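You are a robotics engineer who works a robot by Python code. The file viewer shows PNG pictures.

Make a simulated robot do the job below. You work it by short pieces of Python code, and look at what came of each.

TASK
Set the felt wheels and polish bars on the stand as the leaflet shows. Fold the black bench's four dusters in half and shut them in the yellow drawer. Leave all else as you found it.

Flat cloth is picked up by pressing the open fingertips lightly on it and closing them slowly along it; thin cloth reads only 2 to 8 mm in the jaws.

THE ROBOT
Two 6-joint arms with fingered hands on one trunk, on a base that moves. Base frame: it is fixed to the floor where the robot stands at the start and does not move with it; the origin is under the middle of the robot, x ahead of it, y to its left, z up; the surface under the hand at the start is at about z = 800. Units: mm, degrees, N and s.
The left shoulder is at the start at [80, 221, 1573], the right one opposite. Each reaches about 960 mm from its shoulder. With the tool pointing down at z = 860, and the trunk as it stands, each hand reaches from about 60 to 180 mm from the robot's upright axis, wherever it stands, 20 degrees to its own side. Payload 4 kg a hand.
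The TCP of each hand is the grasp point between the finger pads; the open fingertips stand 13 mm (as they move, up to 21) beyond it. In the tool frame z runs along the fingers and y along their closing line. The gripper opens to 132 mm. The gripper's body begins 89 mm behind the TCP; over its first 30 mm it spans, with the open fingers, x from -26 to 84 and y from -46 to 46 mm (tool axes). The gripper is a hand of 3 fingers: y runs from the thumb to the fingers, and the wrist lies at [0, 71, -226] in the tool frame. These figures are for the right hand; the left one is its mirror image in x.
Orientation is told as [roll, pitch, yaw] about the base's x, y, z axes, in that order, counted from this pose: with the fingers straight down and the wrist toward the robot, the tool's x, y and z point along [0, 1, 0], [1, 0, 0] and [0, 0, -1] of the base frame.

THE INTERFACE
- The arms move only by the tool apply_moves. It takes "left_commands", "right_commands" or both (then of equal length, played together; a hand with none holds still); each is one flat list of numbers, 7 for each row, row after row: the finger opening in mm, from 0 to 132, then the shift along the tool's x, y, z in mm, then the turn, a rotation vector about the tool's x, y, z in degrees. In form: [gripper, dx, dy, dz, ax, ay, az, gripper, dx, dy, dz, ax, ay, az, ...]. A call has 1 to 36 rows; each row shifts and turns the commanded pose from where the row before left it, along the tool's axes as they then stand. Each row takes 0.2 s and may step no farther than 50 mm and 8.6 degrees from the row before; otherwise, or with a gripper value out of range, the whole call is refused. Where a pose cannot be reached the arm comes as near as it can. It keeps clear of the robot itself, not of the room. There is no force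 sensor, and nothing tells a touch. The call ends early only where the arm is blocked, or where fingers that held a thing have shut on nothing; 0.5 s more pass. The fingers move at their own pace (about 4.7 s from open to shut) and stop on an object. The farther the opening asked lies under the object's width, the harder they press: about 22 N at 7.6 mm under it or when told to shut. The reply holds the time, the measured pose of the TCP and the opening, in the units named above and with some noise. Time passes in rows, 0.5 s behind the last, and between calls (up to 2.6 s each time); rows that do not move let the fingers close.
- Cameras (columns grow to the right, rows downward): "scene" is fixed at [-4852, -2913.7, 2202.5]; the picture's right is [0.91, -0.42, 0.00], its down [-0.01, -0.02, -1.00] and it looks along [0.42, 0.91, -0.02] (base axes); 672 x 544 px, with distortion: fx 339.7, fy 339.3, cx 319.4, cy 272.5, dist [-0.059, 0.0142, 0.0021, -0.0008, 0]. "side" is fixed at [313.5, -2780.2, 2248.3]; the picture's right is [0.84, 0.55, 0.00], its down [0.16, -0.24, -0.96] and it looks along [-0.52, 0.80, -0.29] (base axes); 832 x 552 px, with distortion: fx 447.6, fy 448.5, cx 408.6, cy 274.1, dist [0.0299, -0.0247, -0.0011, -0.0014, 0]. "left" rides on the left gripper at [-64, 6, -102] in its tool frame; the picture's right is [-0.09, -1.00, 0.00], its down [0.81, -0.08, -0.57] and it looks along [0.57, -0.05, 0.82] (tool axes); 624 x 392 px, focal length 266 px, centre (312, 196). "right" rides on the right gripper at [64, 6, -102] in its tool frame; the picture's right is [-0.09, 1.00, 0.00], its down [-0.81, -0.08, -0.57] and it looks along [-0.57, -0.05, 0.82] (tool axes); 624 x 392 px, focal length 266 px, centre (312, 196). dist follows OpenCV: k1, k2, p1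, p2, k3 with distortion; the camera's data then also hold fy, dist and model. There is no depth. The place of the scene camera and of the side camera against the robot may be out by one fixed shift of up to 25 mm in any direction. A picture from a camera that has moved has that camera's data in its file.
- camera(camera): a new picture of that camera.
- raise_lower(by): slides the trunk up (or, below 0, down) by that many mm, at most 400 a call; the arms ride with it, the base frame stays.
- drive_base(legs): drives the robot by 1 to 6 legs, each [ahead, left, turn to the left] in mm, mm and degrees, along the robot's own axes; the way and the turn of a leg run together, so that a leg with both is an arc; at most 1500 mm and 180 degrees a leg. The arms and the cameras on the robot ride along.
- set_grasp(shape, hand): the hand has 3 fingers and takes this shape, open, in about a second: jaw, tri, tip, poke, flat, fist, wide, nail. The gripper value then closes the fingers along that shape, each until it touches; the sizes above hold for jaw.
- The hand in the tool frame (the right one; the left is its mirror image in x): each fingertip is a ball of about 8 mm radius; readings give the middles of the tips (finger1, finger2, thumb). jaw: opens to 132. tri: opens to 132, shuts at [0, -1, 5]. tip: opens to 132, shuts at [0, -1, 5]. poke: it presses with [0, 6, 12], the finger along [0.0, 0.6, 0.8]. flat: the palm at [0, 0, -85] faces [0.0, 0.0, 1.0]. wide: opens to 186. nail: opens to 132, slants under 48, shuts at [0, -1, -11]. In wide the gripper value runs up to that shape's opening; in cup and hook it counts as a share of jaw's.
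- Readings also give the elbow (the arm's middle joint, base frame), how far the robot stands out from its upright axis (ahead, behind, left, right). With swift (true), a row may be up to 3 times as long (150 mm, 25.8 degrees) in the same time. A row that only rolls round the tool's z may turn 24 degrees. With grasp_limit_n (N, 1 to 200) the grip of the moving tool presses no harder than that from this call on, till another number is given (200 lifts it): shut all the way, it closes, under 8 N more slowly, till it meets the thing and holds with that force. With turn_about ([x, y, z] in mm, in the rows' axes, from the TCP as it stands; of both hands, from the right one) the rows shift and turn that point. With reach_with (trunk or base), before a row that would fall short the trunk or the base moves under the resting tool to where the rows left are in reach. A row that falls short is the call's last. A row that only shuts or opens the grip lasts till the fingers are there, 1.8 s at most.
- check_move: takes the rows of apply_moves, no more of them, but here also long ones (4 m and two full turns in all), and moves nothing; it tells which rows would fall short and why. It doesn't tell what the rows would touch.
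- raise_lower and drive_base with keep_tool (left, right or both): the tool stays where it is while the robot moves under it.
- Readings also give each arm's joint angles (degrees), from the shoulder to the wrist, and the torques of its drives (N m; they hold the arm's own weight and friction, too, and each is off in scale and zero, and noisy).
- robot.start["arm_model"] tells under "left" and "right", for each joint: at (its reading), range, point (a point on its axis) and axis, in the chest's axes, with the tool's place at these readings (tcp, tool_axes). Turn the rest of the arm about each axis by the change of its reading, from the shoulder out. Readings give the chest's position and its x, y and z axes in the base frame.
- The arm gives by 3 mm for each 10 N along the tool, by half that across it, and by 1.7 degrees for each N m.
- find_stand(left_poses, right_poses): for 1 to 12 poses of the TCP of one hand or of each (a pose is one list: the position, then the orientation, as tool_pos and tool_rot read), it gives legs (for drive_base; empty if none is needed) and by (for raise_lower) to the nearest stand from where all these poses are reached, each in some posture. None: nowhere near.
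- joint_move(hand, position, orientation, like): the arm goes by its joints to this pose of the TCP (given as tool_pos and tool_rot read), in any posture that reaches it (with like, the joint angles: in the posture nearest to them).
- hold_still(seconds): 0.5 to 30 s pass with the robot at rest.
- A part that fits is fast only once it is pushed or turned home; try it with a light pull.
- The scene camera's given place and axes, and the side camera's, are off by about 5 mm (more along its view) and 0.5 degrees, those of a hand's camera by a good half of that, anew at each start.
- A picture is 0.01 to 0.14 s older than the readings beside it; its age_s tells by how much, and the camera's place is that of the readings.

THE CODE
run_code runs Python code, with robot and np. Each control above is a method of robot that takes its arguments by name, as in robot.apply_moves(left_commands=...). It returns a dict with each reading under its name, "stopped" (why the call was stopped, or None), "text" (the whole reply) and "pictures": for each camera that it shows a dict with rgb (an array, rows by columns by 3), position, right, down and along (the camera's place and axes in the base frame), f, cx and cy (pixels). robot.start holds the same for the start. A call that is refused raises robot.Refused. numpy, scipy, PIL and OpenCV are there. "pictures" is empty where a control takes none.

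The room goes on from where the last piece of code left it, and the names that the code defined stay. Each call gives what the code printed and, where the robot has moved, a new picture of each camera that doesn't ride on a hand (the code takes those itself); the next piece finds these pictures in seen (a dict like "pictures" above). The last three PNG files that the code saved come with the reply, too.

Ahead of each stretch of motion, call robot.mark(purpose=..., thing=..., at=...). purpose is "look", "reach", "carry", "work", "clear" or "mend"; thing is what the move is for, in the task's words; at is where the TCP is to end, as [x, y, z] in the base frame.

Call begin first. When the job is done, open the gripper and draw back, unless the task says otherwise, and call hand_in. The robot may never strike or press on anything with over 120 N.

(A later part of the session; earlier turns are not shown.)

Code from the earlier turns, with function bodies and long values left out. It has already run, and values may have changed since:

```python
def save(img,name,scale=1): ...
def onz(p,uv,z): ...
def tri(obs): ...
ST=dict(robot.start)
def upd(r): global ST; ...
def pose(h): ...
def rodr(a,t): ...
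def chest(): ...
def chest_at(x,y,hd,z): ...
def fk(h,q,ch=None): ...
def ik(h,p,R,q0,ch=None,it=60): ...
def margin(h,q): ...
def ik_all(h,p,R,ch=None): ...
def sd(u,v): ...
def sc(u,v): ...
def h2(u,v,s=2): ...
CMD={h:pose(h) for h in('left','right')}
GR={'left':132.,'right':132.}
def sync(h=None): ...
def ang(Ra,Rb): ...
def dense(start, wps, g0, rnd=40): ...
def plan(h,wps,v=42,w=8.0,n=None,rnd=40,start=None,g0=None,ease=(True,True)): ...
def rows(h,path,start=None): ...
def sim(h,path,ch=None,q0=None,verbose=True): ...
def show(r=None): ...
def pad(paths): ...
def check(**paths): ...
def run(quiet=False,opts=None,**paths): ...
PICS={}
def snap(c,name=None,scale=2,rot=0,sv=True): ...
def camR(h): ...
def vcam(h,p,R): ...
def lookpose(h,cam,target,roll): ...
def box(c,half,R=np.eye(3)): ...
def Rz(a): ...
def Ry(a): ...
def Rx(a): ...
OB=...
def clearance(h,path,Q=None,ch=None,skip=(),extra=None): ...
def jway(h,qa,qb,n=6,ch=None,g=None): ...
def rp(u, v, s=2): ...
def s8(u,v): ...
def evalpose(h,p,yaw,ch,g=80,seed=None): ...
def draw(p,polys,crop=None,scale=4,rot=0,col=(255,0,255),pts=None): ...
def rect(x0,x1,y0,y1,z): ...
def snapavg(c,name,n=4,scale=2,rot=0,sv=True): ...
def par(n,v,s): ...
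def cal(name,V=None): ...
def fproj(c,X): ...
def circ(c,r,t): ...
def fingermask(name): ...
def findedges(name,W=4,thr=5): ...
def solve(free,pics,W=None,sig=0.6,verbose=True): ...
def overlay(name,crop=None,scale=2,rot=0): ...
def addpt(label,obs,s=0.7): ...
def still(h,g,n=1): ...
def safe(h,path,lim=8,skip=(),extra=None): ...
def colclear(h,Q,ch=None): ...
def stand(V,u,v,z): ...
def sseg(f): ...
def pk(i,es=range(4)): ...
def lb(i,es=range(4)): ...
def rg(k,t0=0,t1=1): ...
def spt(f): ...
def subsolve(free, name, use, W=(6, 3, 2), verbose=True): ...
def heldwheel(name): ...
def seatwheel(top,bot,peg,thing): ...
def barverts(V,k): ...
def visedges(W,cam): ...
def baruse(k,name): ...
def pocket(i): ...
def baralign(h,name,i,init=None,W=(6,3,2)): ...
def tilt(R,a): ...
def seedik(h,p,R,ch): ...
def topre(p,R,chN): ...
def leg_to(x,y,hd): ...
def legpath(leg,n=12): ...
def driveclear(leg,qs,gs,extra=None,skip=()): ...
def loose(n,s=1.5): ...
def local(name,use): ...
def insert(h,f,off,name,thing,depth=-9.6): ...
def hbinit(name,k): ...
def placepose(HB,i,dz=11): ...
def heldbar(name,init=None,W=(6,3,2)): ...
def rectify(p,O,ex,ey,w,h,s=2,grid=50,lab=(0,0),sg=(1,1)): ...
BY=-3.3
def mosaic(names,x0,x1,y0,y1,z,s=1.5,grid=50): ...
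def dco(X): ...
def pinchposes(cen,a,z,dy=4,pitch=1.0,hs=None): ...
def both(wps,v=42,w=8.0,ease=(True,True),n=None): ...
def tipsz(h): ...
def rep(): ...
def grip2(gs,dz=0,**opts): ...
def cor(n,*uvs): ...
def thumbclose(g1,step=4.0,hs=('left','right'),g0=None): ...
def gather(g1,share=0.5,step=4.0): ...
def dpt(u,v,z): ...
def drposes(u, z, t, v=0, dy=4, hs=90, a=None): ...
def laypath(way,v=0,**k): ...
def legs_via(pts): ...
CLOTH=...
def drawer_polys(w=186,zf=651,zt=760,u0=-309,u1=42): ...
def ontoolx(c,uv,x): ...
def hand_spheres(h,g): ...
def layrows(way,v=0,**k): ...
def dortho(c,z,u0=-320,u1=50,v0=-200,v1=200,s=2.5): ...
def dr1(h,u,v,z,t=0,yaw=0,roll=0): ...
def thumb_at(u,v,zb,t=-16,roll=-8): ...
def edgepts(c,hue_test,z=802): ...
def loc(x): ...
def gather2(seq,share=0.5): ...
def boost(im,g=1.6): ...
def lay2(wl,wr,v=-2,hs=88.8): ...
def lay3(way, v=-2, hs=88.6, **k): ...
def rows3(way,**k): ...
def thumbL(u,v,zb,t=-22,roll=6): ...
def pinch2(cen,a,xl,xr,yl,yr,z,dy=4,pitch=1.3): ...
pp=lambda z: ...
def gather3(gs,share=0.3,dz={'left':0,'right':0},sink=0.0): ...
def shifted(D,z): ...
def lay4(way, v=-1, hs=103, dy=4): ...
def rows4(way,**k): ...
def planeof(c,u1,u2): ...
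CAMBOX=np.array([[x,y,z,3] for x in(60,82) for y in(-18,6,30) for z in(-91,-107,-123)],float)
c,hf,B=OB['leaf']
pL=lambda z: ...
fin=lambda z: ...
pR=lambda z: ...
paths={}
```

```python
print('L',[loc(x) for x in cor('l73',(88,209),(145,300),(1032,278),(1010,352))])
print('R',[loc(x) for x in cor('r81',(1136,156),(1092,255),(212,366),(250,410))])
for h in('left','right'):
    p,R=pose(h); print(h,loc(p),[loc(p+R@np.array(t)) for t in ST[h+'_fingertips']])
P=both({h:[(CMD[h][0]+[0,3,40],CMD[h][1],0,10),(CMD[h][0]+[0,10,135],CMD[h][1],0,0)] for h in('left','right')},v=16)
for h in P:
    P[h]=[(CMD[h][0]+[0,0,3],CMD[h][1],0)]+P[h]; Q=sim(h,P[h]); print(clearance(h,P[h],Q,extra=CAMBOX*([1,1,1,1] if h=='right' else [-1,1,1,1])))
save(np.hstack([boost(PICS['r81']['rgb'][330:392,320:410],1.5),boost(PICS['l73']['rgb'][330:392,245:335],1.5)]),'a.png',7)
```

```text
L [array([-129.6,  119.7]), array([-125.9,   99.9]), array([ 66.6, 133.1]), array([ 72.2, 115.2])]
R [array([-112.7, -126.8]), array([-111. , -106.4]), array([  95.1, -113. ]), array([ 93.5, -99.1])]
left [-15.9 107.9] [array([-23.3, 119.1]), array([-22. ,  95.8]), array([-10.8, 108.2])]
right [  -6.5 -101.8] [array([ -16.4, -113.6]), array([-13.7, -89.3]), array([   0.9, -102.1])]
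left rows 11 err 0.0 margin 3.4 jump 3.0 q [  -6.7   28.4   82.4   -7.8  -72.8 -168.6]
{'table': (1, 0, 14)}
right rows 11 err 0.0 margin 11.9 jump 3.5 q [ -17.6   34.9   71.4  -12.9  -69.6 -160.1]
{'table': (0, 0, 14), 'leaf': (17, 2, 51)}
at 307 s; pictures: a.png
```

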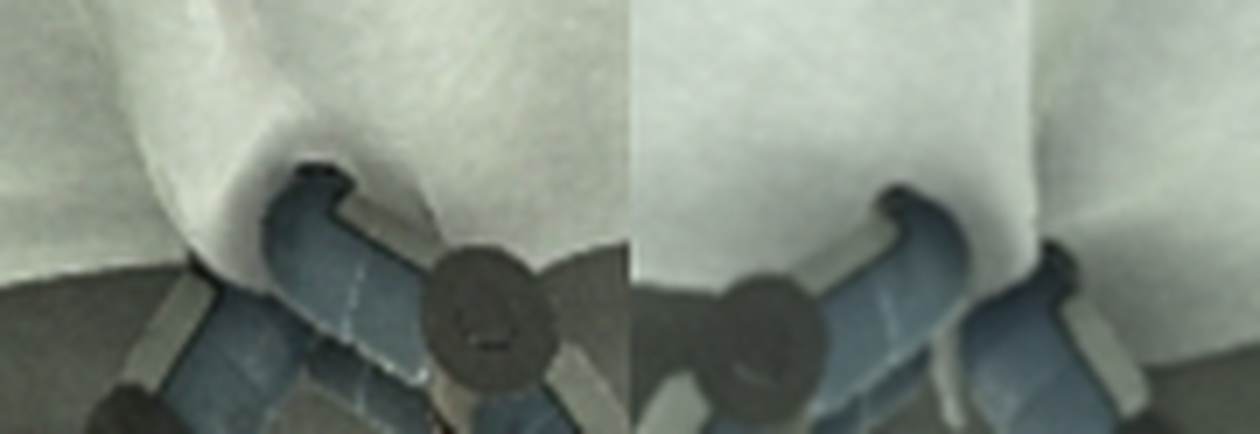

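```python
import inspect
print({k:(len(v) if hasattr(v,'__len__') else v) for k,v in P.items()})
show()
print(CLOTH, OB)
```

```text
{'left': 11, 'right': 11}
left [522.0, 280.2, 812.5] [-0.2, -1.0, -178.4] open 8.1 cmd err [ 0.8 -0.7  1.1] 0.4 q [  -7.8   26.9   62.5  -10.4  -51.4 -163.7]
right [527.7, 70.3, 813.1] [0.0, -1.0, 175.0] open 10.7 cmd err [ 1.8 -0.   2.8] 0.3 q [ -16.6   34.8   49.5  -15.6  -47.6 -154.8]
t 306.6 base [-177.4, 163.5, -3.1] chest [-171.1, 165.3, 1399.9] stopped None
[[  0.   0. 125.   4.]
 [ 35.   0. 125.   4.]
 [-35.   0. 125.   4.]
 [ 35.  45. 125.   4.]
 [ 35. -45. 125.   4.]
 [-35.  45. 125.   4.]
 [-35. -45. 125.   4.]] {'table': (array([461.8, -80. , 786.5]), array([ 392., 1800.,   14.]), array([[ 1. ,  0.1,  0. ],
       [-0.1,  1. , -0. ],
       [-0. ,  0. ,  1. ]])), 'leaf': (array([ 424.9, -226.7,  930.5]), array([  3., 209., 153.]), array([[ 0.8,  0.2,  0.5],
       [-0.2,  1. , -0.1],
       [-0.5,  0. ,  0.9]])), 'easel': (array([ 465., -240.,  870.]), array([ 45., 140.,  70.]), array([[ 1. ,  0.2,  0. ],
       [-0.2,  1. , -0. ],
       [-0. ,  0. ,  1. ]])), 'stand': (array([ 193.8, -175.1,  806.3]), array([ 79. , 149. ,   6.5]), array([[ 1. ,  0.1,  0. ],
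       [-0.1,  1. , -0. ],
       [-0. ,  0. ,  1. ]])), 'pegW': (array([237.7, -83.1, 830.3]), array([ 4.5,  4.5, 26.5]), array([[1., 0., 0.],
       [0., 1., 0.],
       [0., 0., 1.]])), 'pegY': (array([ 232.3, -177.3,  830.3]), array([ 4.5,  4.5, 26.5]), array([[1., 0., 0.],
       [0., 1., 0.],
       [0., 0., 1.]])), 'pegR': (array([ 226.8, -271.5,  830.3]), array([ 4.5,  4.5, 26.5]), array([[1., 0., 0.],
       [0., 1., 0.],
       [0., 0., 1.]])), 'wall': (array([ 900.,  -60., 1000.]), array([  45., 2500., 1000.]), array([[ 1. ,  0.1,  0. ],
       [-0.1,  1. , -0. ],
       [-0. ,  0. ,  1. ]])), 'block': (array([ 144.4, -172.2,  816.3]), array([ 30. , 149. ,   6.5]), array([[ 1. ,  0.1,  0. ],
       [-0.1,  1. , -0. ],
       [-0. ,  0. ,  1. ]])), 'wRs': (array([ 226.8, -271.4,  821.3]), array([27., 27.,  9.]), array([[1., 0., 0.],
       [0., 1., 0.],
       [0., 0., 1.]])), 'wYs': (array([ 232.2, -177. ,  821.2]), array([27., 27.,  9.]), array([[1., 0., 0.],
       [0., 1., 0.],
       [0., 0., 1.]])), 'wWs': (array([237.6, -82.2, 821.2]), array([27., 27.,  9.]), array([[1., 0., 0.],
       [0., 1., 0.],
       [0., 0., 1.]])), 'gS': (array([ 154.6, -136.2,  837.6]), array([12. , 17. , 26.5]), array([[ 1. ,  0.1,  0. ],
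       [-0.1,  1. , -0. ],
       [-0. ,  0. ,  1. ]])), 'brS': (array([158.8, -64.8, 837.9]), array([12. , 17. , 26.5]), array([[ 1. ,  0.1,  0. ],
       [-0.1,  1. , -0. ],
       [-0. ,  0. ,  1. ]])), 'pS': (array([ 146.4, -279.7,  837.9]), array([12. , 17. , 26.5]), array([[ 1. ,  0.1,  0. ],
       [-0.1,  1. , -0. ],
       [-0. ,  0. ,  1. ]])), 'blS': (array([ 150.5, -208.1,  837.9]), array([12. , 17. , 26.5]), array([[ 1. ,  0.1,  0. ],
       [-0.1,  1. , -0. ],
       [-0. ,  0. ,  1. ]])), 'dfront': (array([-253. , -288.9,  705.5]), array([ 10., 204.,  60.]), array([[ 1. ,  0.1,  0. ],
       [-0.1,  1. , -0. ],
       [-0. ,  0. ,  1. ]])), 'dL': (array([ -54.5, -112. ,  705. ]), array([178.,   2.,  55.]), array([[ 1. ,  0.1,  0. ],
       [-0.1,  1. , -0. ],
       [-0. ,  0. ,  1. ]])), 'dR': (array([ -76.1, -487.4,  705. ]), array([178.,   2.,  55.]), array([[ 1. ,  0.1,  0. ],
       [-0.1,  1. , -0. ],
       [-0. ,  0. ,  1. ]])), 'dfloor': (array([ -65.3, -299.7,  650.5]), array([178., 188.,   3.]), array([[ 1. ,  0.1,  0. ],
       [-0.1,  1. , -0. ],
       [-0. ,  0. ,  1. ]])), 'handle': (array([-301.9, -286.1,  688. ]), array([ 5.5, 75. ,  5.5]), array([[ 1. ,  0.1,  0. ],
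       [-0.1,  1. , -0. ],
       [-0. ,  0. ,  1. ]]))}
at 307 s; pictures: none, as the robot has not moved
```

```python
for h in P: print(h,P[h][0][0],P[h][-1][0],P[h][-1][2])
robot.mark(purpose='work',thing='grey duster (fold in half)',at=[float(x) for x in P['right'][-1][0]])
r=run(**P)
a=snapavg('left','l74',n=3); b_=snapavg('right','r82',n=3); s_=snapavg('side','s18',n=4,sv=False)
save(s_['rgb'][230:430,380:680].copy(),'s18c.png',4)
```

```text
left [521.2 280.9 814.4] [521.2 290.9 946.4] 0.0
right [525.9  70.3 813.3] [525.9  80.3 945.3] 0.0
left [520.2, 290.6, 947.9] [-0.2, -1.1, -178.3] open 6.6 cmd err [-1.  -0.3  1.5] 0.3 q [  -6.8   27.9   83.6   -7.8  -73.2 -168.8]
right [525.6, 79.3, 946.3] [0.0, -1.2, 175.0] open 8.8 cmd err [-0.3 -1.   1. ] 0.1 q [ -17.5   34.5   72.4  -12.8  -70.  -160.2]
t 310.1 base [-177.5, 163.5, -3.1] chest [-170.7, 165.5, 1399.9] stopped None
at 311 s; pictures: scene, side, l74.png, r82.png, s18c.png
```

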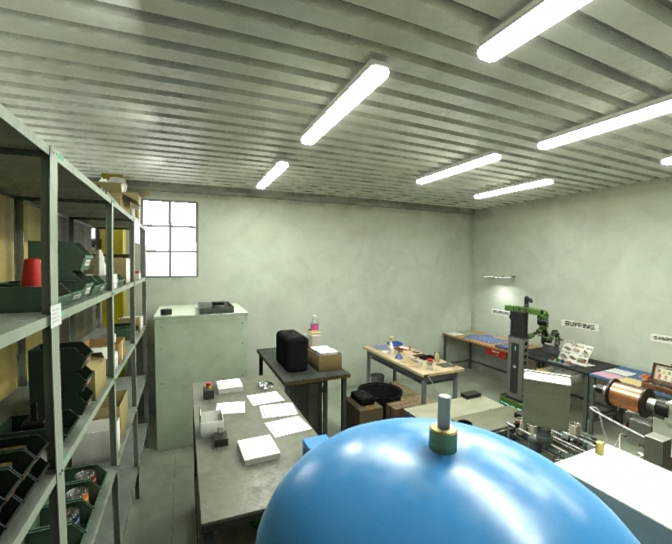

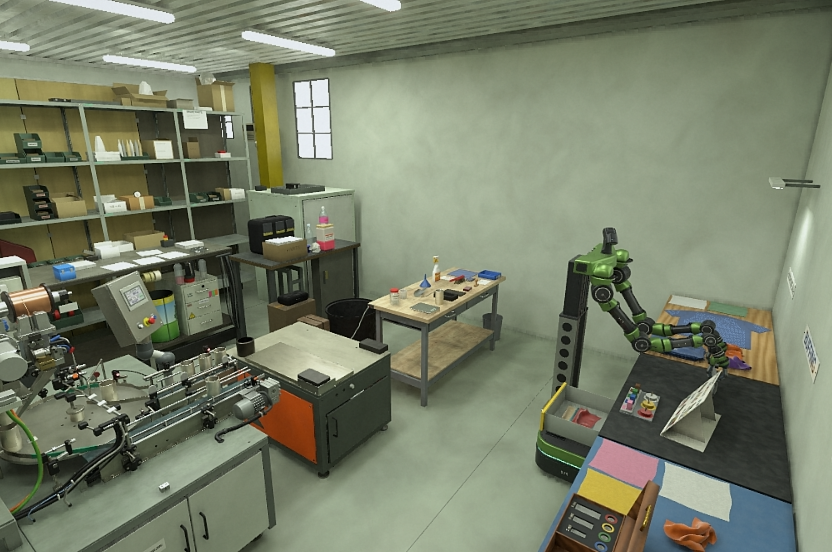

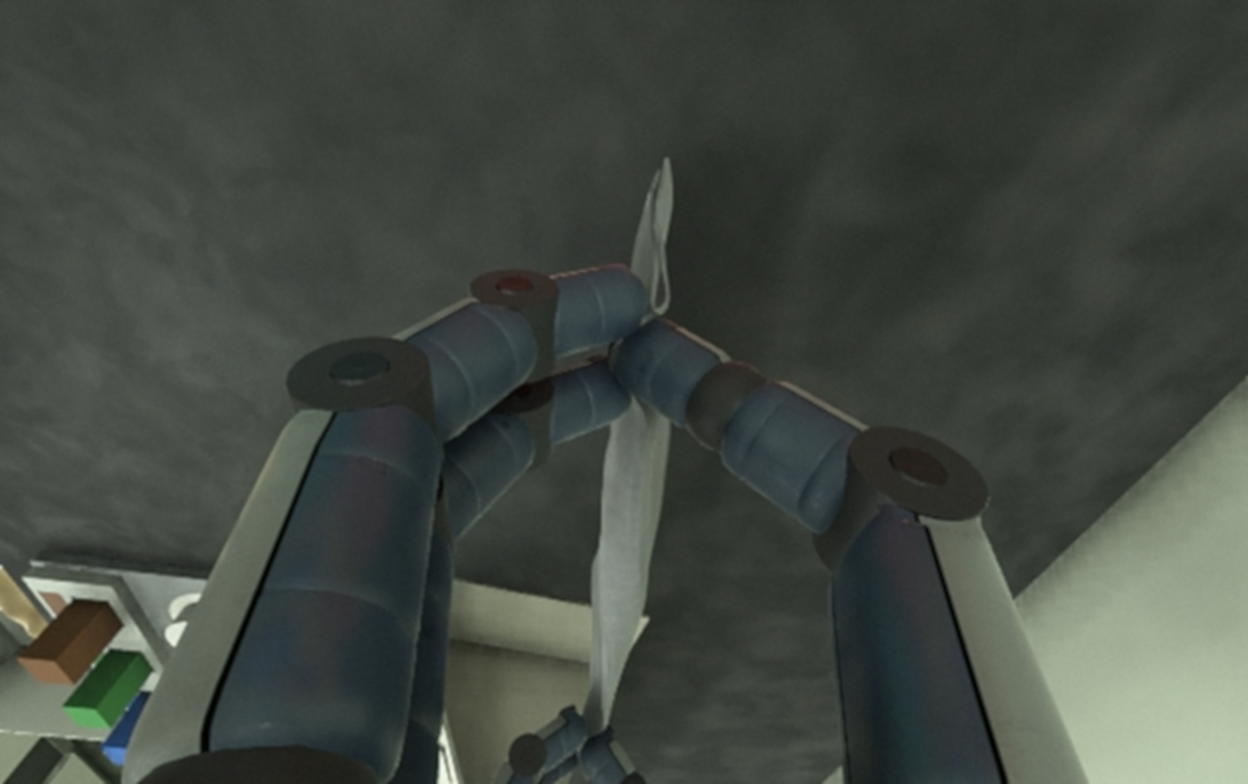

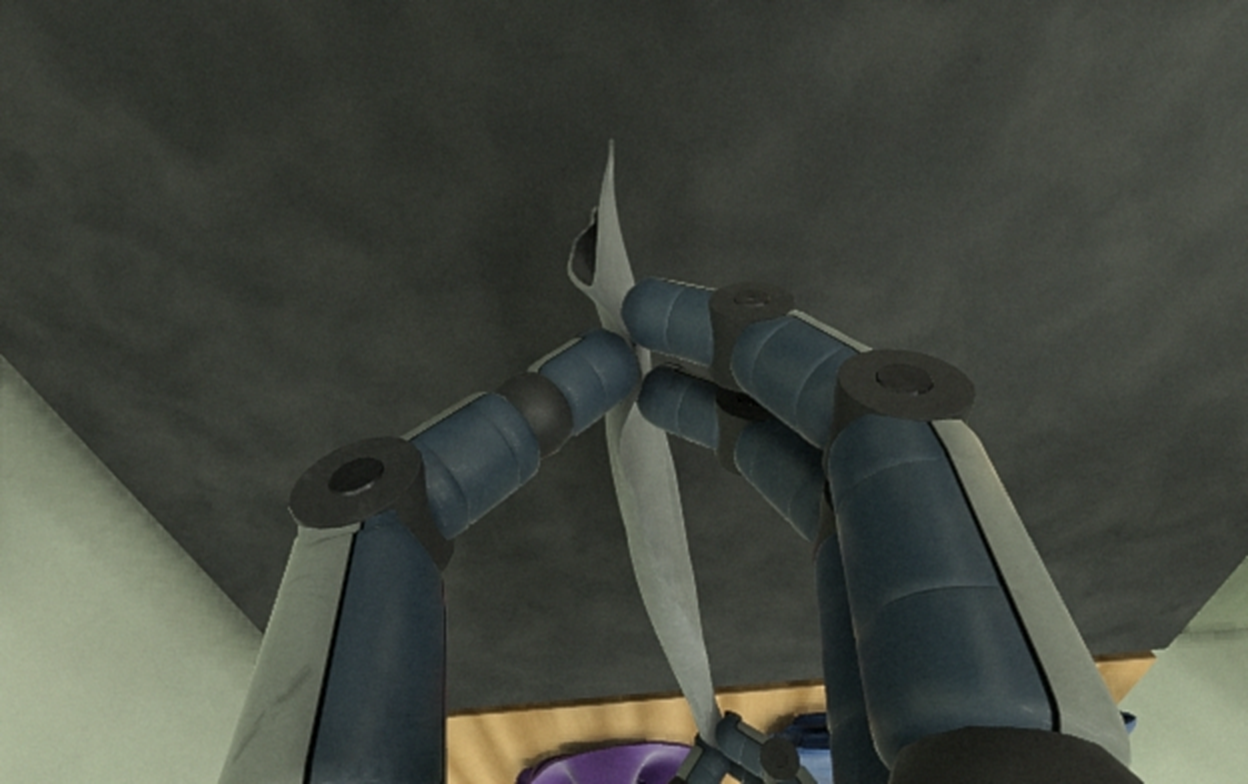

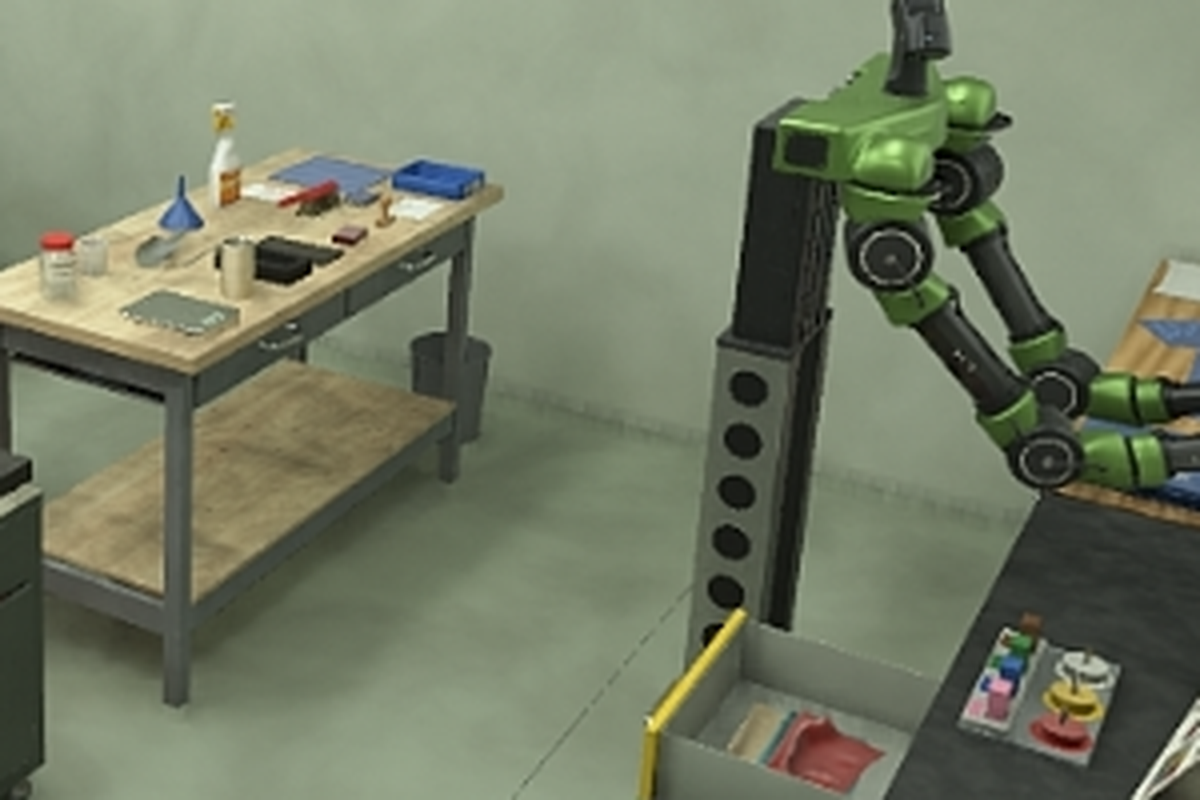

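```python
b=list(ST['robot x, y, heading']); mid=(CMD['left'][0]+CMD['right'][0])/2
print(b,mid)
SB=dpt(-500,0,0)[:2]; print(SB)
```

```text
[-177.5, 163.5, -3.1] [523.6 185.6 945.9]
[-429.7 -278.7]
at 311 s; pictures: none, as the robot has not moved
```

```python
def retr(D,z,t1=0,t2=0):
    e=shifted(D,z); W={}
    for h in CMD:
        p,R=CMD[h]
        W[h]=[(p+[-150,0,0],Rz(BY)@Ry(-t1)@Rz(-BY)@R,0,60),(e[h][0],Rz(BY)@Ry(-t2)@Rz(-BY)@R,0,0)]
    return both(W,v=40,w=6)
for D,z in((350,946),(330,946),(310,946)):
    Pq=retr(D,z); print(D)
    qs={}
    for h in Pq:
        Q=sim(h,Pq[h]); qs[h]=Q[-1]; print('  ',clearance(h,Pq[h],Q,chest(),extra=CLOTH),colclear(h,Q).min())
    leg=leg_to(SB[0],SB[1],BY); print('  direct',leg,driveclear(leg,qs,GR,extra=CLOTH))
```

```text
350
left rows 10 err 0.0 margin 3.5 jump 8.9 q [ -33.   -18.7  139.4  -22.8  -88.4 -148.1]
   {'table': (16, 8, 38)} 157.84747945409757
right rows 10 err 0.0 margin 9.0 jump 9.8 q [ -29.   -17.2  138.   -18.8  -86.4 -153.8]
   {'table': (15, 9, 40), 'stand': (24, 9, 38), 'block': (25, 9, 35), 'leaf': (36, 0, 24), 'brS': (49, 9, 35), 'wWs': (52, 9, 38)} 157.66844690608787
  direct [-227.09255614581238, -455.6052553222453, -0.19999999999999973] {'lefttable': 17, 'righttable': 16, 'rightstand': 4, 'rightblock': -6, 'rightbrS': -8, 'rightwWs': 25, 'rightpegW': 57, 'rightgS': 3, 'rightdL': 57, 'rightblS': 32, 'leftblock': 39, 'leftstand': 41, 'leftdL': 58}
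330
left rows 11 err 0.0 margin 3.5 jump 8.5 q [ -35.9  -21.7  141.4  -24.3  -88.6 -145.4]
   {'table': (16, 8, 38)} 157.3459578041915
right rows 11 err 0.0 margin 6.8 jump 9.4 q [ -31.5  -20.3  140.2  -20.2  -86.3 -151.5]
   {'table': (15, 10, 40), 'stand': (24, 10, 38), 'block': (25, 10, 35), 'leaf': (36, 0, 24), 'brS': (49, 10, 35), 'wWs': (55, 10, 38)} 159.44197727161776
  direct [-227.09255614581238, -455.6052553222453, -0.19999999999999973] {'lefttable': 17, 'righttable': 16, 'rightblock': -6, 'rightstand': 4, 'rightbrS': -4, 'rightwWs': 43, 'rightgS': 16, 'rightdL': 57, 'rightblS': 51, 'leftblock': 59, 'leftdL': 58}
310
left rows 11 err 0.0 margin 3.5 jump 8.8 q [ -39.3  -24.6  143.3  -26.1  -89.  -142.3]
   {'table': (16, 8, 38)} 156.36953431093596
right rows 11 err 0.0 margin 4.7 jump 9.8 q [ -34.5  -23.3  142.3  -21.9  -86.3 -148.7]
   {'table': (15, 10, 40), 'block': (23, 10, 38), 'stand': (24, 10, 38), 'leaf': (36, 0, 24), 'brS': (47, 10, 38)} 159.30464324796947
  direct [-227.09255614581238, -455.6052553222453, -0.19999999999999973] {'lefttable': 17, 'righttable': 16, 'rightblock': -6, 'rightstand': 4, 'rightbrS': 7, 'rightgS': 35, 'rightdL': 57, 'leftdL': 58}
at 311 s; pictures: none, as the robot has not moved
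```

```python
for D,z,t2 in((350,1000,0),(335,1000,4),(350,1010,4),(350,1010,8)):
    Pq=retr(D,z,0,t2); print(D,z,t2)
    qs={}
    for h in Pq:
        Q=sim(h,Pq[h]); qs[h]=Q[-1]; print('  ',clearance(h,Pq[h],Q,chest(),extra=CLOTH),colclear(h,Q).min())
    leg=leg_to(SB[0],SB[1],BY); print('  direct',driveclear(leg,qs,GR,extra=CLOTH))
Pq=retr(370,946); qs={h:sim(h,Pq[h])[-1] for h in Pq}
keep=ST['robot x, y, heading']
for via in([(-330,100)],[(-350,80)],[(-380,60)]):
    cl={}
    for x,y in via+[tuple(SB)]:
        leg=leg_to(x,y,BY)
        for k,v in driveclear(leg,qs,GR,extra=CLOTH).items(): cl[k]=min(cl.get(k,99),v)
        ST['robot x, y, heading']=[x,y,BY]
    ST['robot x, y, heading']=keep
    print(via,cl)
```

```text
350 1000 0
left rows 11 err 0.0 margin 1.4 jump 8.2 q [ -33.   -13.3  145.6  -23.1  -99.2 -152.6]
   {'table': (16, 2, 38)} 161.82772726361446
right rows 11 err 0.0 margin 2.8 jump 9.1 q [ -29.   -12.   144.2  -18.9  -97.2 -157.5]
   {'table': (15, 2, 40), 'leaf': (36, 0, 24), 'brS': (50, 10, 35), 'block': (54, 9, 35), 'stand': (58, 8, 38)} 159.68766572712204
  direct {'rightbrS': 6, 'rightblock': 48, 'rightwWs': 49, 'rightstand': 58, 'rightgS': 9, 'rightblS': 34}
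335 1000 4
left rows 11 err 10.2 margin 0.0 jump 8.5 q [ -37.7  -18.4  147.   -27.4  -95.  -148.4]
   {'table': (16, 2, 38)} 159.2113053439676
right rows 11 err 1.8 margin 0.0 jump 9.4 q [ -33.1  -17.1  147.   -22.9  -92.6 -154. ]
   {'table': (15, 2, 40), 'leaf': (36, 0, 24), 'brS': (50, 10, 35), 'block': (53, 8, 37)} 161.14596769492897
  direct {'rightbrS': 8, 'rightblock': 47, 'rightwWs': 54, 'rightstand': 57, 'rightgS': 11, 'rightblS': 41}
350 1010 4
left rows 11 err 6.4 margin 0.0 jump 8.2 q [ -35.2  -15.   147.   -26.1  -96.8 -151.4]
   {'table': (16, 2, 38)} 161.30819782148427
right rows 11 err 0.0 margin 0.4 jump 9.2 q [ -31.   -13.6  146.6  -21.6  -94.7 -156.5]
   {'table': (15, 2, 40), 'leaf': (36, 0, 24), 'brS': (53, 10, 35), 'block': (58, 8, 37)} 160.54575281156647
  direct {'rightbrS': 20, 'rightwWs': 58, 'rightpegW': 59, 'rightblock': 59, 'rightgS': 21, 'rightblS': 33}
350 1010 8
left rows 11 err 13.7 margin 0.0 jump 8.2 q [ -37.7  -18.   147.   -29.3  -92.3 -148.7]
   {'table': (16, 2, 38)} 159.42114532933925
right rows 11 err 5.1 margin 0.0 jump 9.2 q [ -33.1  -16.7  147.   -24.6  -89.8 -154.2]
   {'table': (15, 2, 40), 'leaf': (36, 0, 24), 'brS': (53, 10, 37), 'block': (57, 8, 37)} 161.09246020481922
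  direct {'rightbrS': 16, 'rightblock': 51, 'rightpegW': 54, 'rightwWs': 55, 'rightgS': 19, 'rightblS': 27, 'rightpS': 54}
left rows 10 err 0.0 margin 3.5 jump 8.4 q [ -30.4  -15.8  137.2  -21.4  -88.3 -150.4]
right rows 10 err 0.0 margin 11.3 jump 9.4 q [ -26.9  -14.3  135.7  -17.6  -86.4 -155.8]
[(-330, 100)] {'lefttable': 17, 'righttable': 16, 'rightstand': 4, 'rightblock': -6, 'rightbrS': 7, 'rightwWs': 38, 'rightdL': 57, 'leftdL': 59}
[(-350, 80)] {'lefttable': 17, 'righttable': 16, 'rightstand': 4, 'rightblock': -6, 'rightbrS': 2, 'rightwWs': 37, 'rightdL': 57, 'leftdL': 58}
[(-380, 60)] {'lefttable': 17, 'righttable': 16, 'rightstand': 4, 'rightblock': -6, 'rightbrS': 0, 'rightwWs': 35, 'rightdL': 57, 'leftdL': 58}
at 311 s; pictures: none, as the robot has not moved
```

```python
Pq=retr(360,950); qs={h:sim(h,Pq[h])[-1] for h in Pq}
keep=ST['robot x, y, heading']
def viacl(via):
    cl={}; L=[]
    for x,y in via+[tuple(SB)]:
        leg=leg_to(x,y,BY); L.append(leg)
        for k,v in driveclear(leg,qs,GR,extra=CLOTH).items(): cl[k]=min(cl.get(k,99),v)
        ST['robot x, y, heading']=[x,y,BY]
    ST['robot x, y, heading']=keep
    return L,cl
L,cl=viacl([(-335,150)]); print(L,cl)
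assert min(cl.values())>=12
robot.mark(purpose='carry',thing='grey duster to the yellow drawer',at=[float(x) for x in dpt(-140,-105,950)])
run(**Pq)
EXTRA=CLOTH; L,cl=legs_via([(-335,150,BY),(SB[0],SB[1],BY)]); print(L,cl)
assert min(cl.values())>=12
r=upd(robot.drive_base(legs=[[float(x) for x in l] for l in L])); print(r['stopped']); sync(); show()
a=snapavg('left','l75',n=3); b_=snapavg('right','r83',n=3)
```

```text
left rows 10 err 0.0 margin 3.5 jump 8.6 q [ -31.6  -17.   138.8  -22.1  -89.1 -149.6]
right rows 10 err 0.0 margin 9.6 jump 9.6 q [ -27.9  -15.4  137.4  -18.2  -87.1 -155.1]
[[-156.50090949608102, -22.2708486596919, -0.19999999999999973], [-69.8351928456234, -433.45673219577293, 0.0]] {'lefttable': 21, 'righttable': 20, 'rightblock': 8, 'rightstand': 13, 'rightbrS': 35, 'rightwWs': 49}
Traceback (most recent call last):
  File "code158", line 12, in <module>
    assert min(cl.values())>=12
           ^^^^^^^^^^^^^^^^^^^^
AssertionError
at 311 s; pictures: none, as the robot has not moved
```

```python
L,cl=viacl([(-335,172)]); print(L,cl)
assert min(cl.values())>=12
robot.mark(purpose='carry',thing='grey duster to the yellow drawer',at=[float(x) for x in dpt(-140,-105,950)])
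run(**Pq)
EXTRA=CLOTH; L,cl=legs_via([(-335,172,BY),(SB[0],SB[1],BY)]); print(L,cl)
assert min(cl.values())>=10
r=upd(robot.drive_base(legs=[[float(x) for x in l] for l in L])); print(r['stopped']); sync(); show()
a=snapavg('left','l75',n=3); b_=snapavg('right','r83',n=3)
```

```text
[[-157.72898322941822, -0.30514069579454056, -0.19999999999999973], [-68.56878425251293, -455.42025216128155, 0.0]] {'lefttable': 21, 'righttable': 20, 'rightblock': 21, 'rightstand': 23, 'rightbrS': 45, 'rightwWs': 50}
left [178.4, 248.9, 951.8] [-0.3, -1.0, -178.3] open 6.6 cmd err [-1.2 -0.4  1.2] 0.4 q [ -31.8  -17.1  139.   -22.3  -89.  -149.7]
right [183.4, 38.2, 950.3] [-0.1, -1.1, 175.0] open 8.6 cmd err [-0.9 -0.6  0.8] 0.3 q [ -28.   -15.5  137.5  -18.2  -87.1 -155. ]
t 313.6 base [-177.5, 163.5, -3.1] chest [-173.9, 165.3, 1399.9] stopped None
[[-157.72898322941822, -0.30514069579454056, -0.19999999999999973], [-68.56878425251293, -455.42025216128155, 0.0]] {'lefttable': 22, 'righttable': 21, 'rightblock': 21, 'rightstand': 24, 'rightbrS': 45, 'rightwWs': 50}
None
left [-78.3, -206.4, 951.9] [-0.1, -1.2, -178.2] open 6.6 cmd err [0. 0. 0.] 0.0 q [ -31.5  -17.   139.   -21.8  -89.1 -149.9]
right [-73.1, -417.4, 950.0] [-0.1, -1.2, 175.1] open 8.6 cmd err [0. 0. 0.] 0.0 q [ -27.9  -15.5  137.5  -18.1  -87.1 -155.1]
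t 318.1 base [-431.7, -288.5, -2.8] chest [-430.7, -291.3, 1399.9] stopped None
at 319 s; pictures: scene, side, l75.png, r83.png
```

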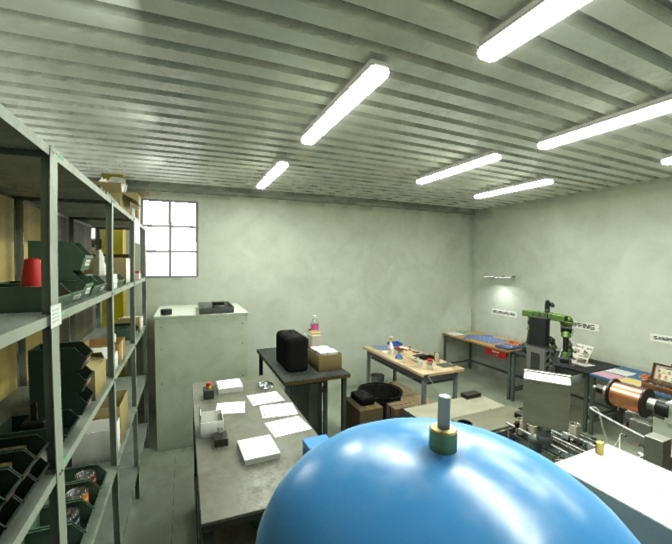

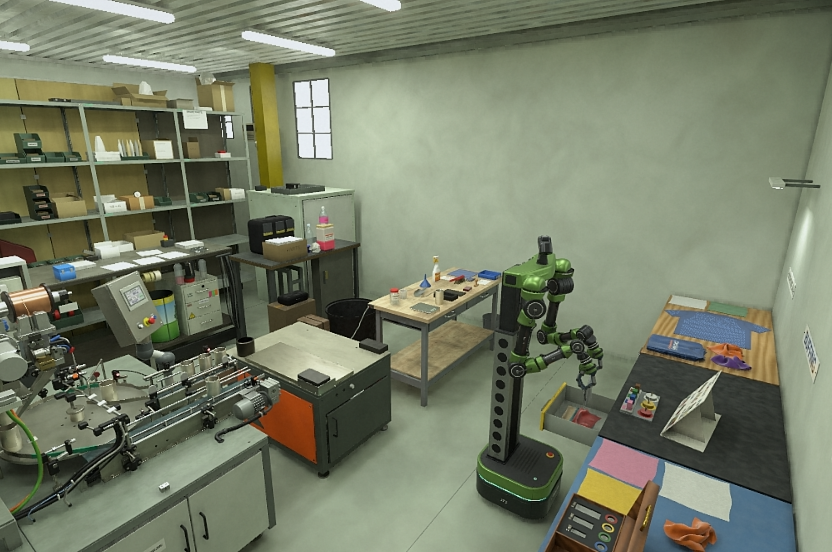

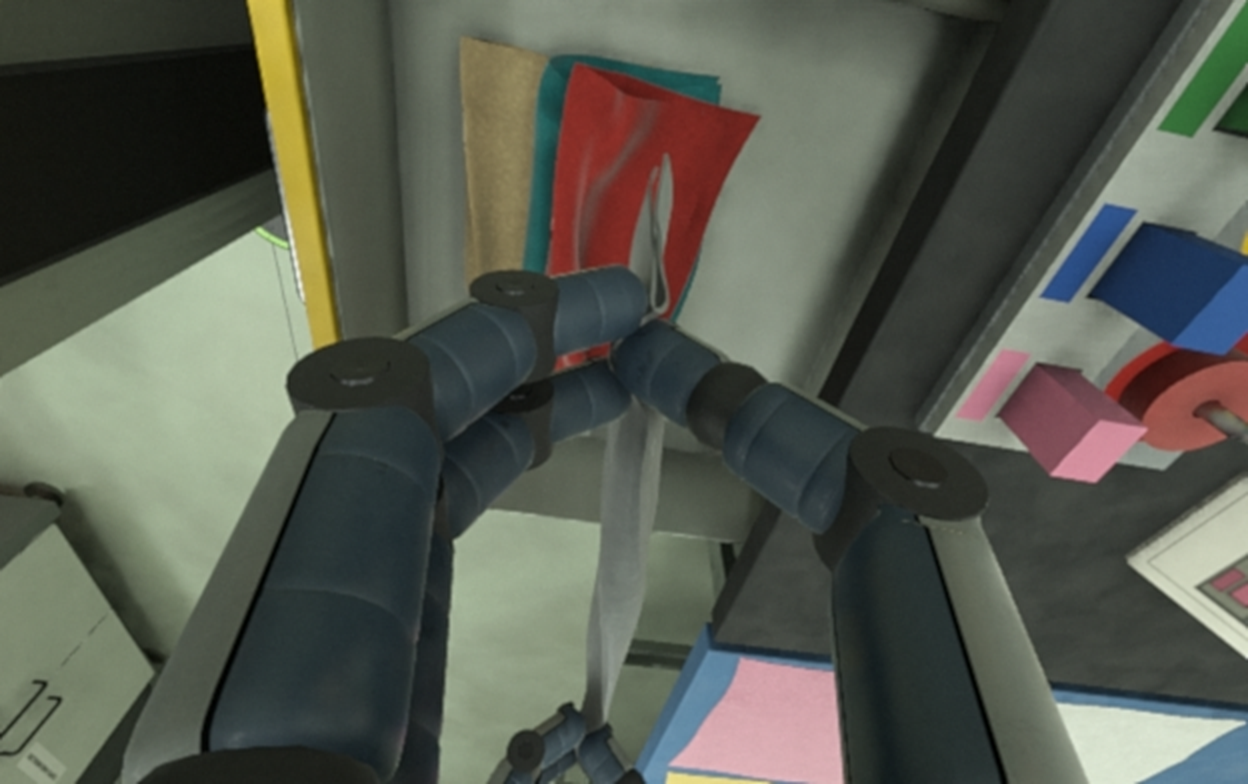

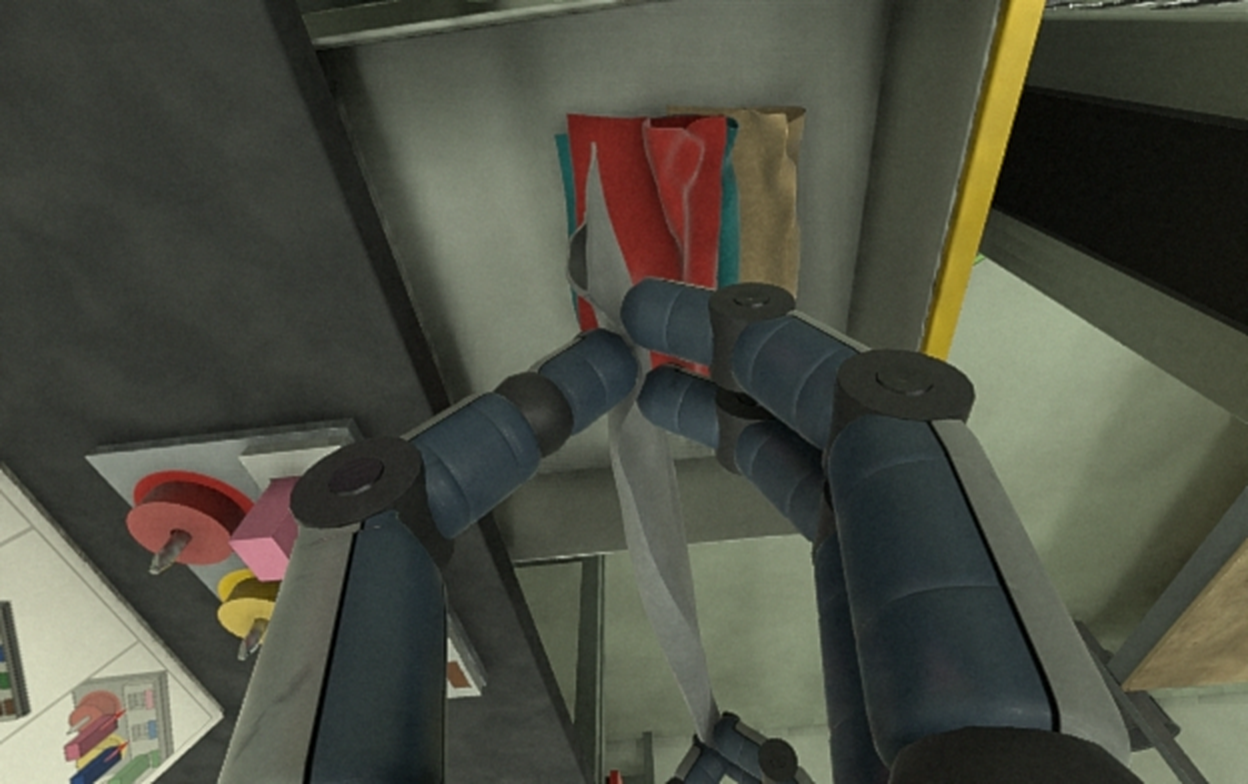

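```python
A=dortho(cal(PICS['l75']) if 'cal' in globals() else PICS['l75'],665,s=2.2); B=dortho(cal(PICS['r83']),665,s=2.2)
save(np.hstack([A,B]),'do.png',1)
print(dco(CMD['left'][0]),dco(CMD['right'][0]), np.linalg.norm(CMD['left'][0]-CMD['right'][0]))
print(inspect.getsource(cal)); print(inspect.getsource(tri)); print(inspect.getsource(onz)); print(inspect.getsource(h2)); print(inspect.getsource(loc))
```

```text
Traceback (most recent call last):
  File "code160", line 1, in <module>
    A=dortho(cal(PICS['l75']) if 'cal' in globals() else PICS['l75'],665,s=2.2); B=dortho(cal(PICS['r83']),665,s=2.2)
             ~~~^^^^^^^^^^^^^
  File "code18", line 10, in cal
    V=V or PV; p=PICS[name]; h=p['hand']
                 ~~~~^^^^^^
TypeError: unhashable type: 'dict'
at 319 s; pictures: none, as the robot has not moved
```

```python
A=dortho(cal('l75'),665,s=2.2); B=dortho(cal('r83'),665,s=2.2)
save(np.hstack([A,B]),'do.png',1)
print(dco(CMD['left'][0]),dco(CMD['right'][0]), np.linalg.norm(CMD['left'][0]-CMD['right'][0]))
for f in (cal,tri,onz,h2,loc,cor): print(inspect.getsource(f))
```

```text
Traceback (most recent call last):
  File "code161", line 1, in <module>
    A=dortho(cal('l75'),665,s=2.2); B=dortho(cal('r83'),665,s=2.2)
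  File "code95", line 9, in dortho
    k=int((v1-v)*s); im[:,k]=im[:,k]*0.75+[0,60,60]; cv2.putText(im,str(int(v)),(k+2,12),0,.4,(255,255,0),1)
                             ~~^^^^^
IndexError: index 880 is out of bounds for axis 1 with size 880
at 319 s; pictures: none, as the robot has not moved
```

```python
A=dortho(cal('l75'),665,v0=-199); B=dortho(cal('r83'),665,v0=-199)
save(np.hstack([A,B]),'do.png',1)
print(dco(CMD['left'][0]),dco(CMD['right'][0]), np.linalg.norm(CMD['left'][0]-CMD['right'][0]))
```

```text
[-153.4   92.4  951.9] [-136.  -117.9  950. ] 211.07261783566335
at 319 s; pictures: do.png
```

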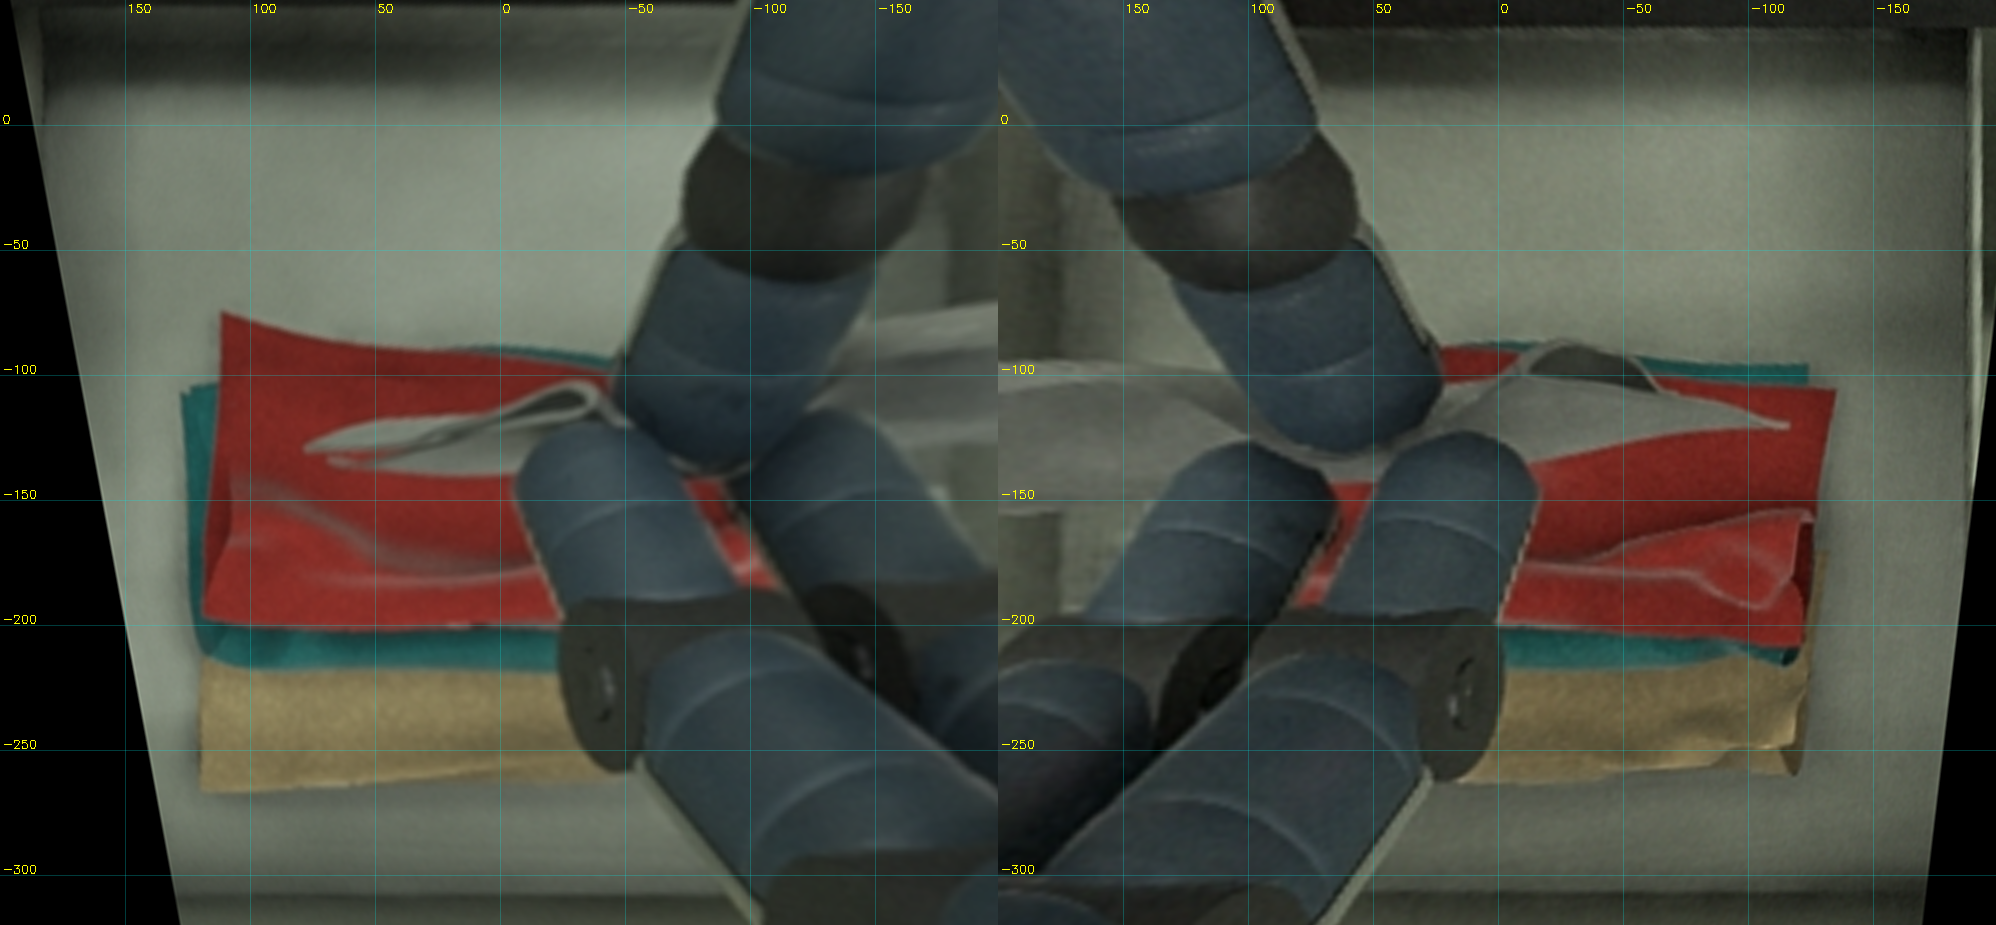

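```python
hs=np.linalg.norm(CMD['left'][0]-CMD['right'][0])/2
way=[(-85,-85,872,10,0,0,40),(-40,-40,805,23,1,0,12),(-39,-39,770,26,2,0,10),(-70,-70,749,28,3,0,15),(-146,-146,700,32,5,0,0)]
W=lay4(way,v=-0.5,hs=hs-0.4)
for h in W: print(h,'rot from now',ang(CMD[h][1],lay4([(-145,-145,950,1,0,0,0)])[h][0][1]))
P=both(W,v=18,w=5)
for h in P:
    Q=sim(h,P[h]); print(clearance(h,P[h],Q,chest()),colclear(h,Q).min())
print([round(np.linalg.norm(a[0]-b[0]),1) for a,b in zip(P['left'],P['right'])])
print([tuple(np.round(dco((a[0]+b[0])/2))) for a,b in zip(P['left'],P['right'])])
r_=PICS['r83']['rgb']; save(boost(r_[50:220,250:380].copy()),'z.png',7)
```

```text
left rot from now 2.4629166665586757
right rot from now 3.254558841237917
left rows 21 err 0.0 margin 9.4 jump 7.7 q [-51.9 -25.6  87.9 -88.4 -52.1 -71.4]
{'table': (6, 12, 33), 'dL': (17, 20, 24), 'dfloor': (29, 20, 0), 'dfront': (30, 20, 28), 'block': (43, 12, 29), 'stand': (45, 12, 29)} 158.41012337028647
right rows 21 err 0.0 margin 10.9 jump 7.1 q [-56.3 -23.5  86.7 -85.6 -56.6 -72.1]
{'table': (5, 11, 33), 'dR': (17, 20, 24), 'dfloor': (29, 20, 7), 'dfront': (30, 20, 28)} 157.27226568227914
[np.float64(210.9), np.float64(210.6), np.float64(210.3), np.float64(210.0), np.float64(210.0), np.float64(210.1), np.float64(210.2), np.float64(210.3), np.float64(210.4), np.float64(210.4), np.float64(210.3), np.float64(210.3), np.float64(210.3), np.float64(210.3), np.float64(210.3), np.float64(210.3), np.float64(210.3), np.float64(210.3), np.float64(210.3), np.float64(210.3), np.float64(210.3)]
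[(np.float64(-140.0), np.float64(-12.0), np.float64(944.0)), (np.float64(-129.0), np.float64(-10.0), np.float64(931.0)), (np.float64(-119.0), np.float64(-8.0), np.float64(917.0)), (np.float64(-109.0), np.float64(-5.0), np.float64(904.0)), (np.float64(-99.0), np.float64(-4.0), np.float64(890.0)), (np.float64(-89.0), np.float64(-2.0), np.float64(876.0)), (np.float64(-79.0), np.float64(-1.0), np.float64(862.0)), (np.float64(-69.0), np.float64(-1.0), np.float64(848.0)), (np.float64(-60.0), np.float64(-0.0), np.float64(834.0)), (np.float64(-50.0), np.float64(-0.0), np.float64(820.0)), (np.float64(-42.0), np.float64(-0.0), np.float64(805.0)), (np.float64(-40.0), np.float64(-0.0), np.float64(788.0)), (np.float64(-41.0), np.float64(-0.0), np.float64(772.0)), (np.float64(-54.0), np.float64(-0.0), np.float64(760.0)), (np.float64(-68.0), np.float64(-0.0), np.float64(751.0)), (np.float64(-82.0), np.float64(-0.0), np.float64(741.0)), (np.float64(-96.0), np.float64(-0.0), np.float64(732.0)), (np.float64(-111.0), np.float64(-0.0), np.float64(723.0)), (np.float64(-125.0), np.float64(-0.0), np.float64(713.0)), (np.float64(-140.0), np.float64(-0.0), np.float64(704.0)), (np.float64(-146.0), np.float64(-0.0), np.float64(700.0))]
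at 319 s; pictures: z.png
```

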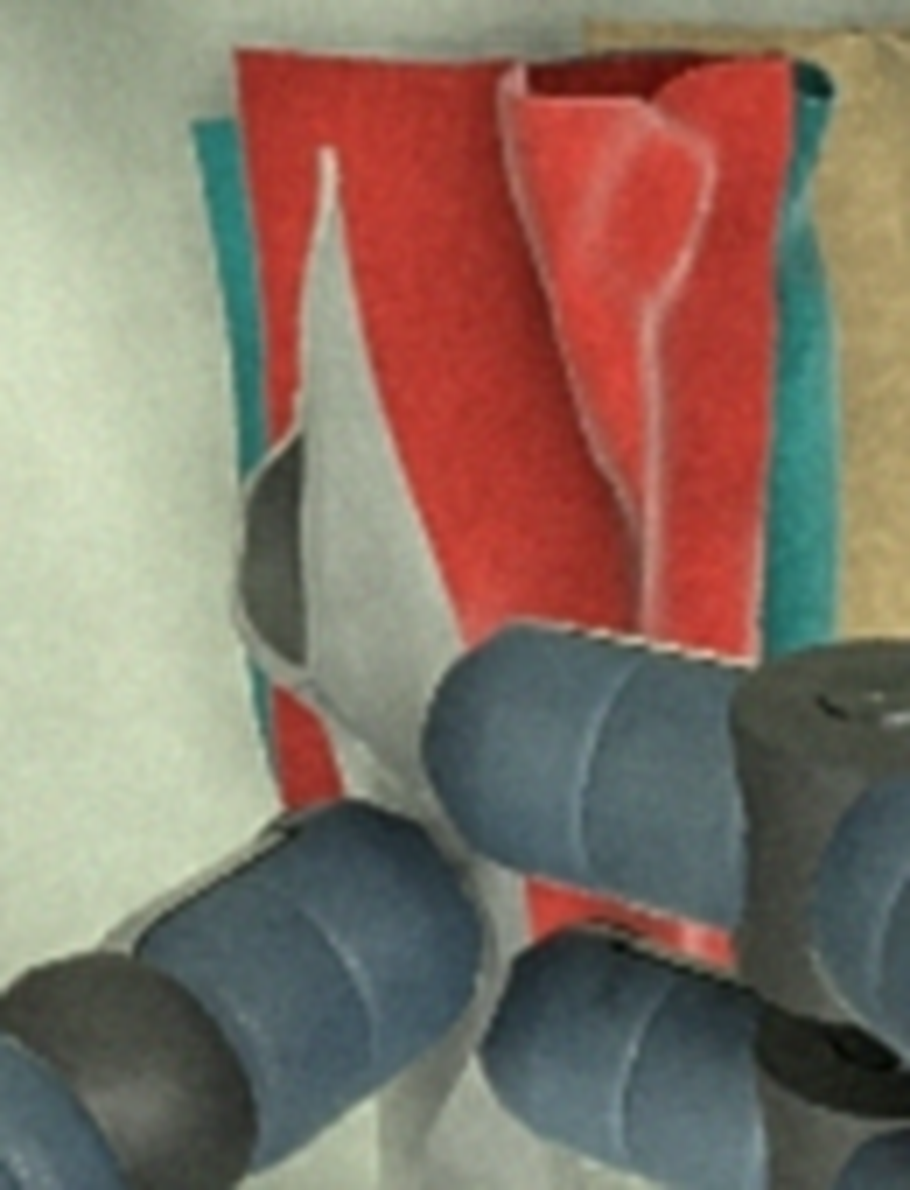

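```python
way=[(-88,-88,872,10,0,0,40),(-46,-46,805,24,1,0,12),(-45,-45,770,27,2,0,10),(-76,-76,748,29,3,0,15),(-147,-147,700,32,5,0,0)]
W=lay4(way,v=-0.5,hs=hs-0.4); P=both(W,v=18,w=5)
ok=True
for h in P:
    Q=sim(h,P[h]); c=clearance(h,P[h],Q,chest()); print(c); ok&=min(v[0] for v in c.values())>=10
assert ok
robot.mark(purpose='carry',thing='grey duster into the yellow drawer',at=[float(x) for x in P['right'][-1][0]])
run(**P)
snapavg('left','l76',n=3); snapavg('right','r84',n=3)
A=dortho(cal('l76'),660,v0=-199); B=dortho(cal('r84'),660,v0=-199); save(np.hstack([A,B]),'do.png',1)
```

```text
left rows 20 err 0.0 margin 9.4 jump 8.5 q [-52.2 -25.7  87.9 -88.3 -52.4 -71.3]
{'table': (11, 11, 33), 'dL': (17, 19, 24), 'dfloor': (29, 19, 0), 'dfront': (30, 19, 28), 'block': (49, 11, 29), 'stand': (52, 11, 29)}
right rows 20 err 0.0 margin 10.9 jump 7.1 q [-56.6 -23.6  86.7 -85.5 -56.9 -72.1]
{'table': (11, 11, 33), 'dR': (17, 19, 24), 'dfloor': (29, 19, 7), 'dfront': (30, 19, 28)}
left [-71.8, -194.0, 700.0] [-3.3, 32.0, 178.1] open 6.5 cmd err [-0.6  0.6  0. ] 0.3 q [-52.2 -26.   88.3 -88.3 -52.1 -71.3]
right [-83.4, -404.1, 700.5] [3.5, 32.3, 175.2] open 8.5 cmd err [-0.1  0.4  0.5] 0.1 q [-57.1 -23.7  86.9 -85.5 -57.4 -72.1]
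t 323.8 base [-431.8, -288.5, -2.8] chest [-431.0, -290.4, 1399.9] stopped None
at 324 s; pictures: scene, side, l76.png, r84.png, do.png
```

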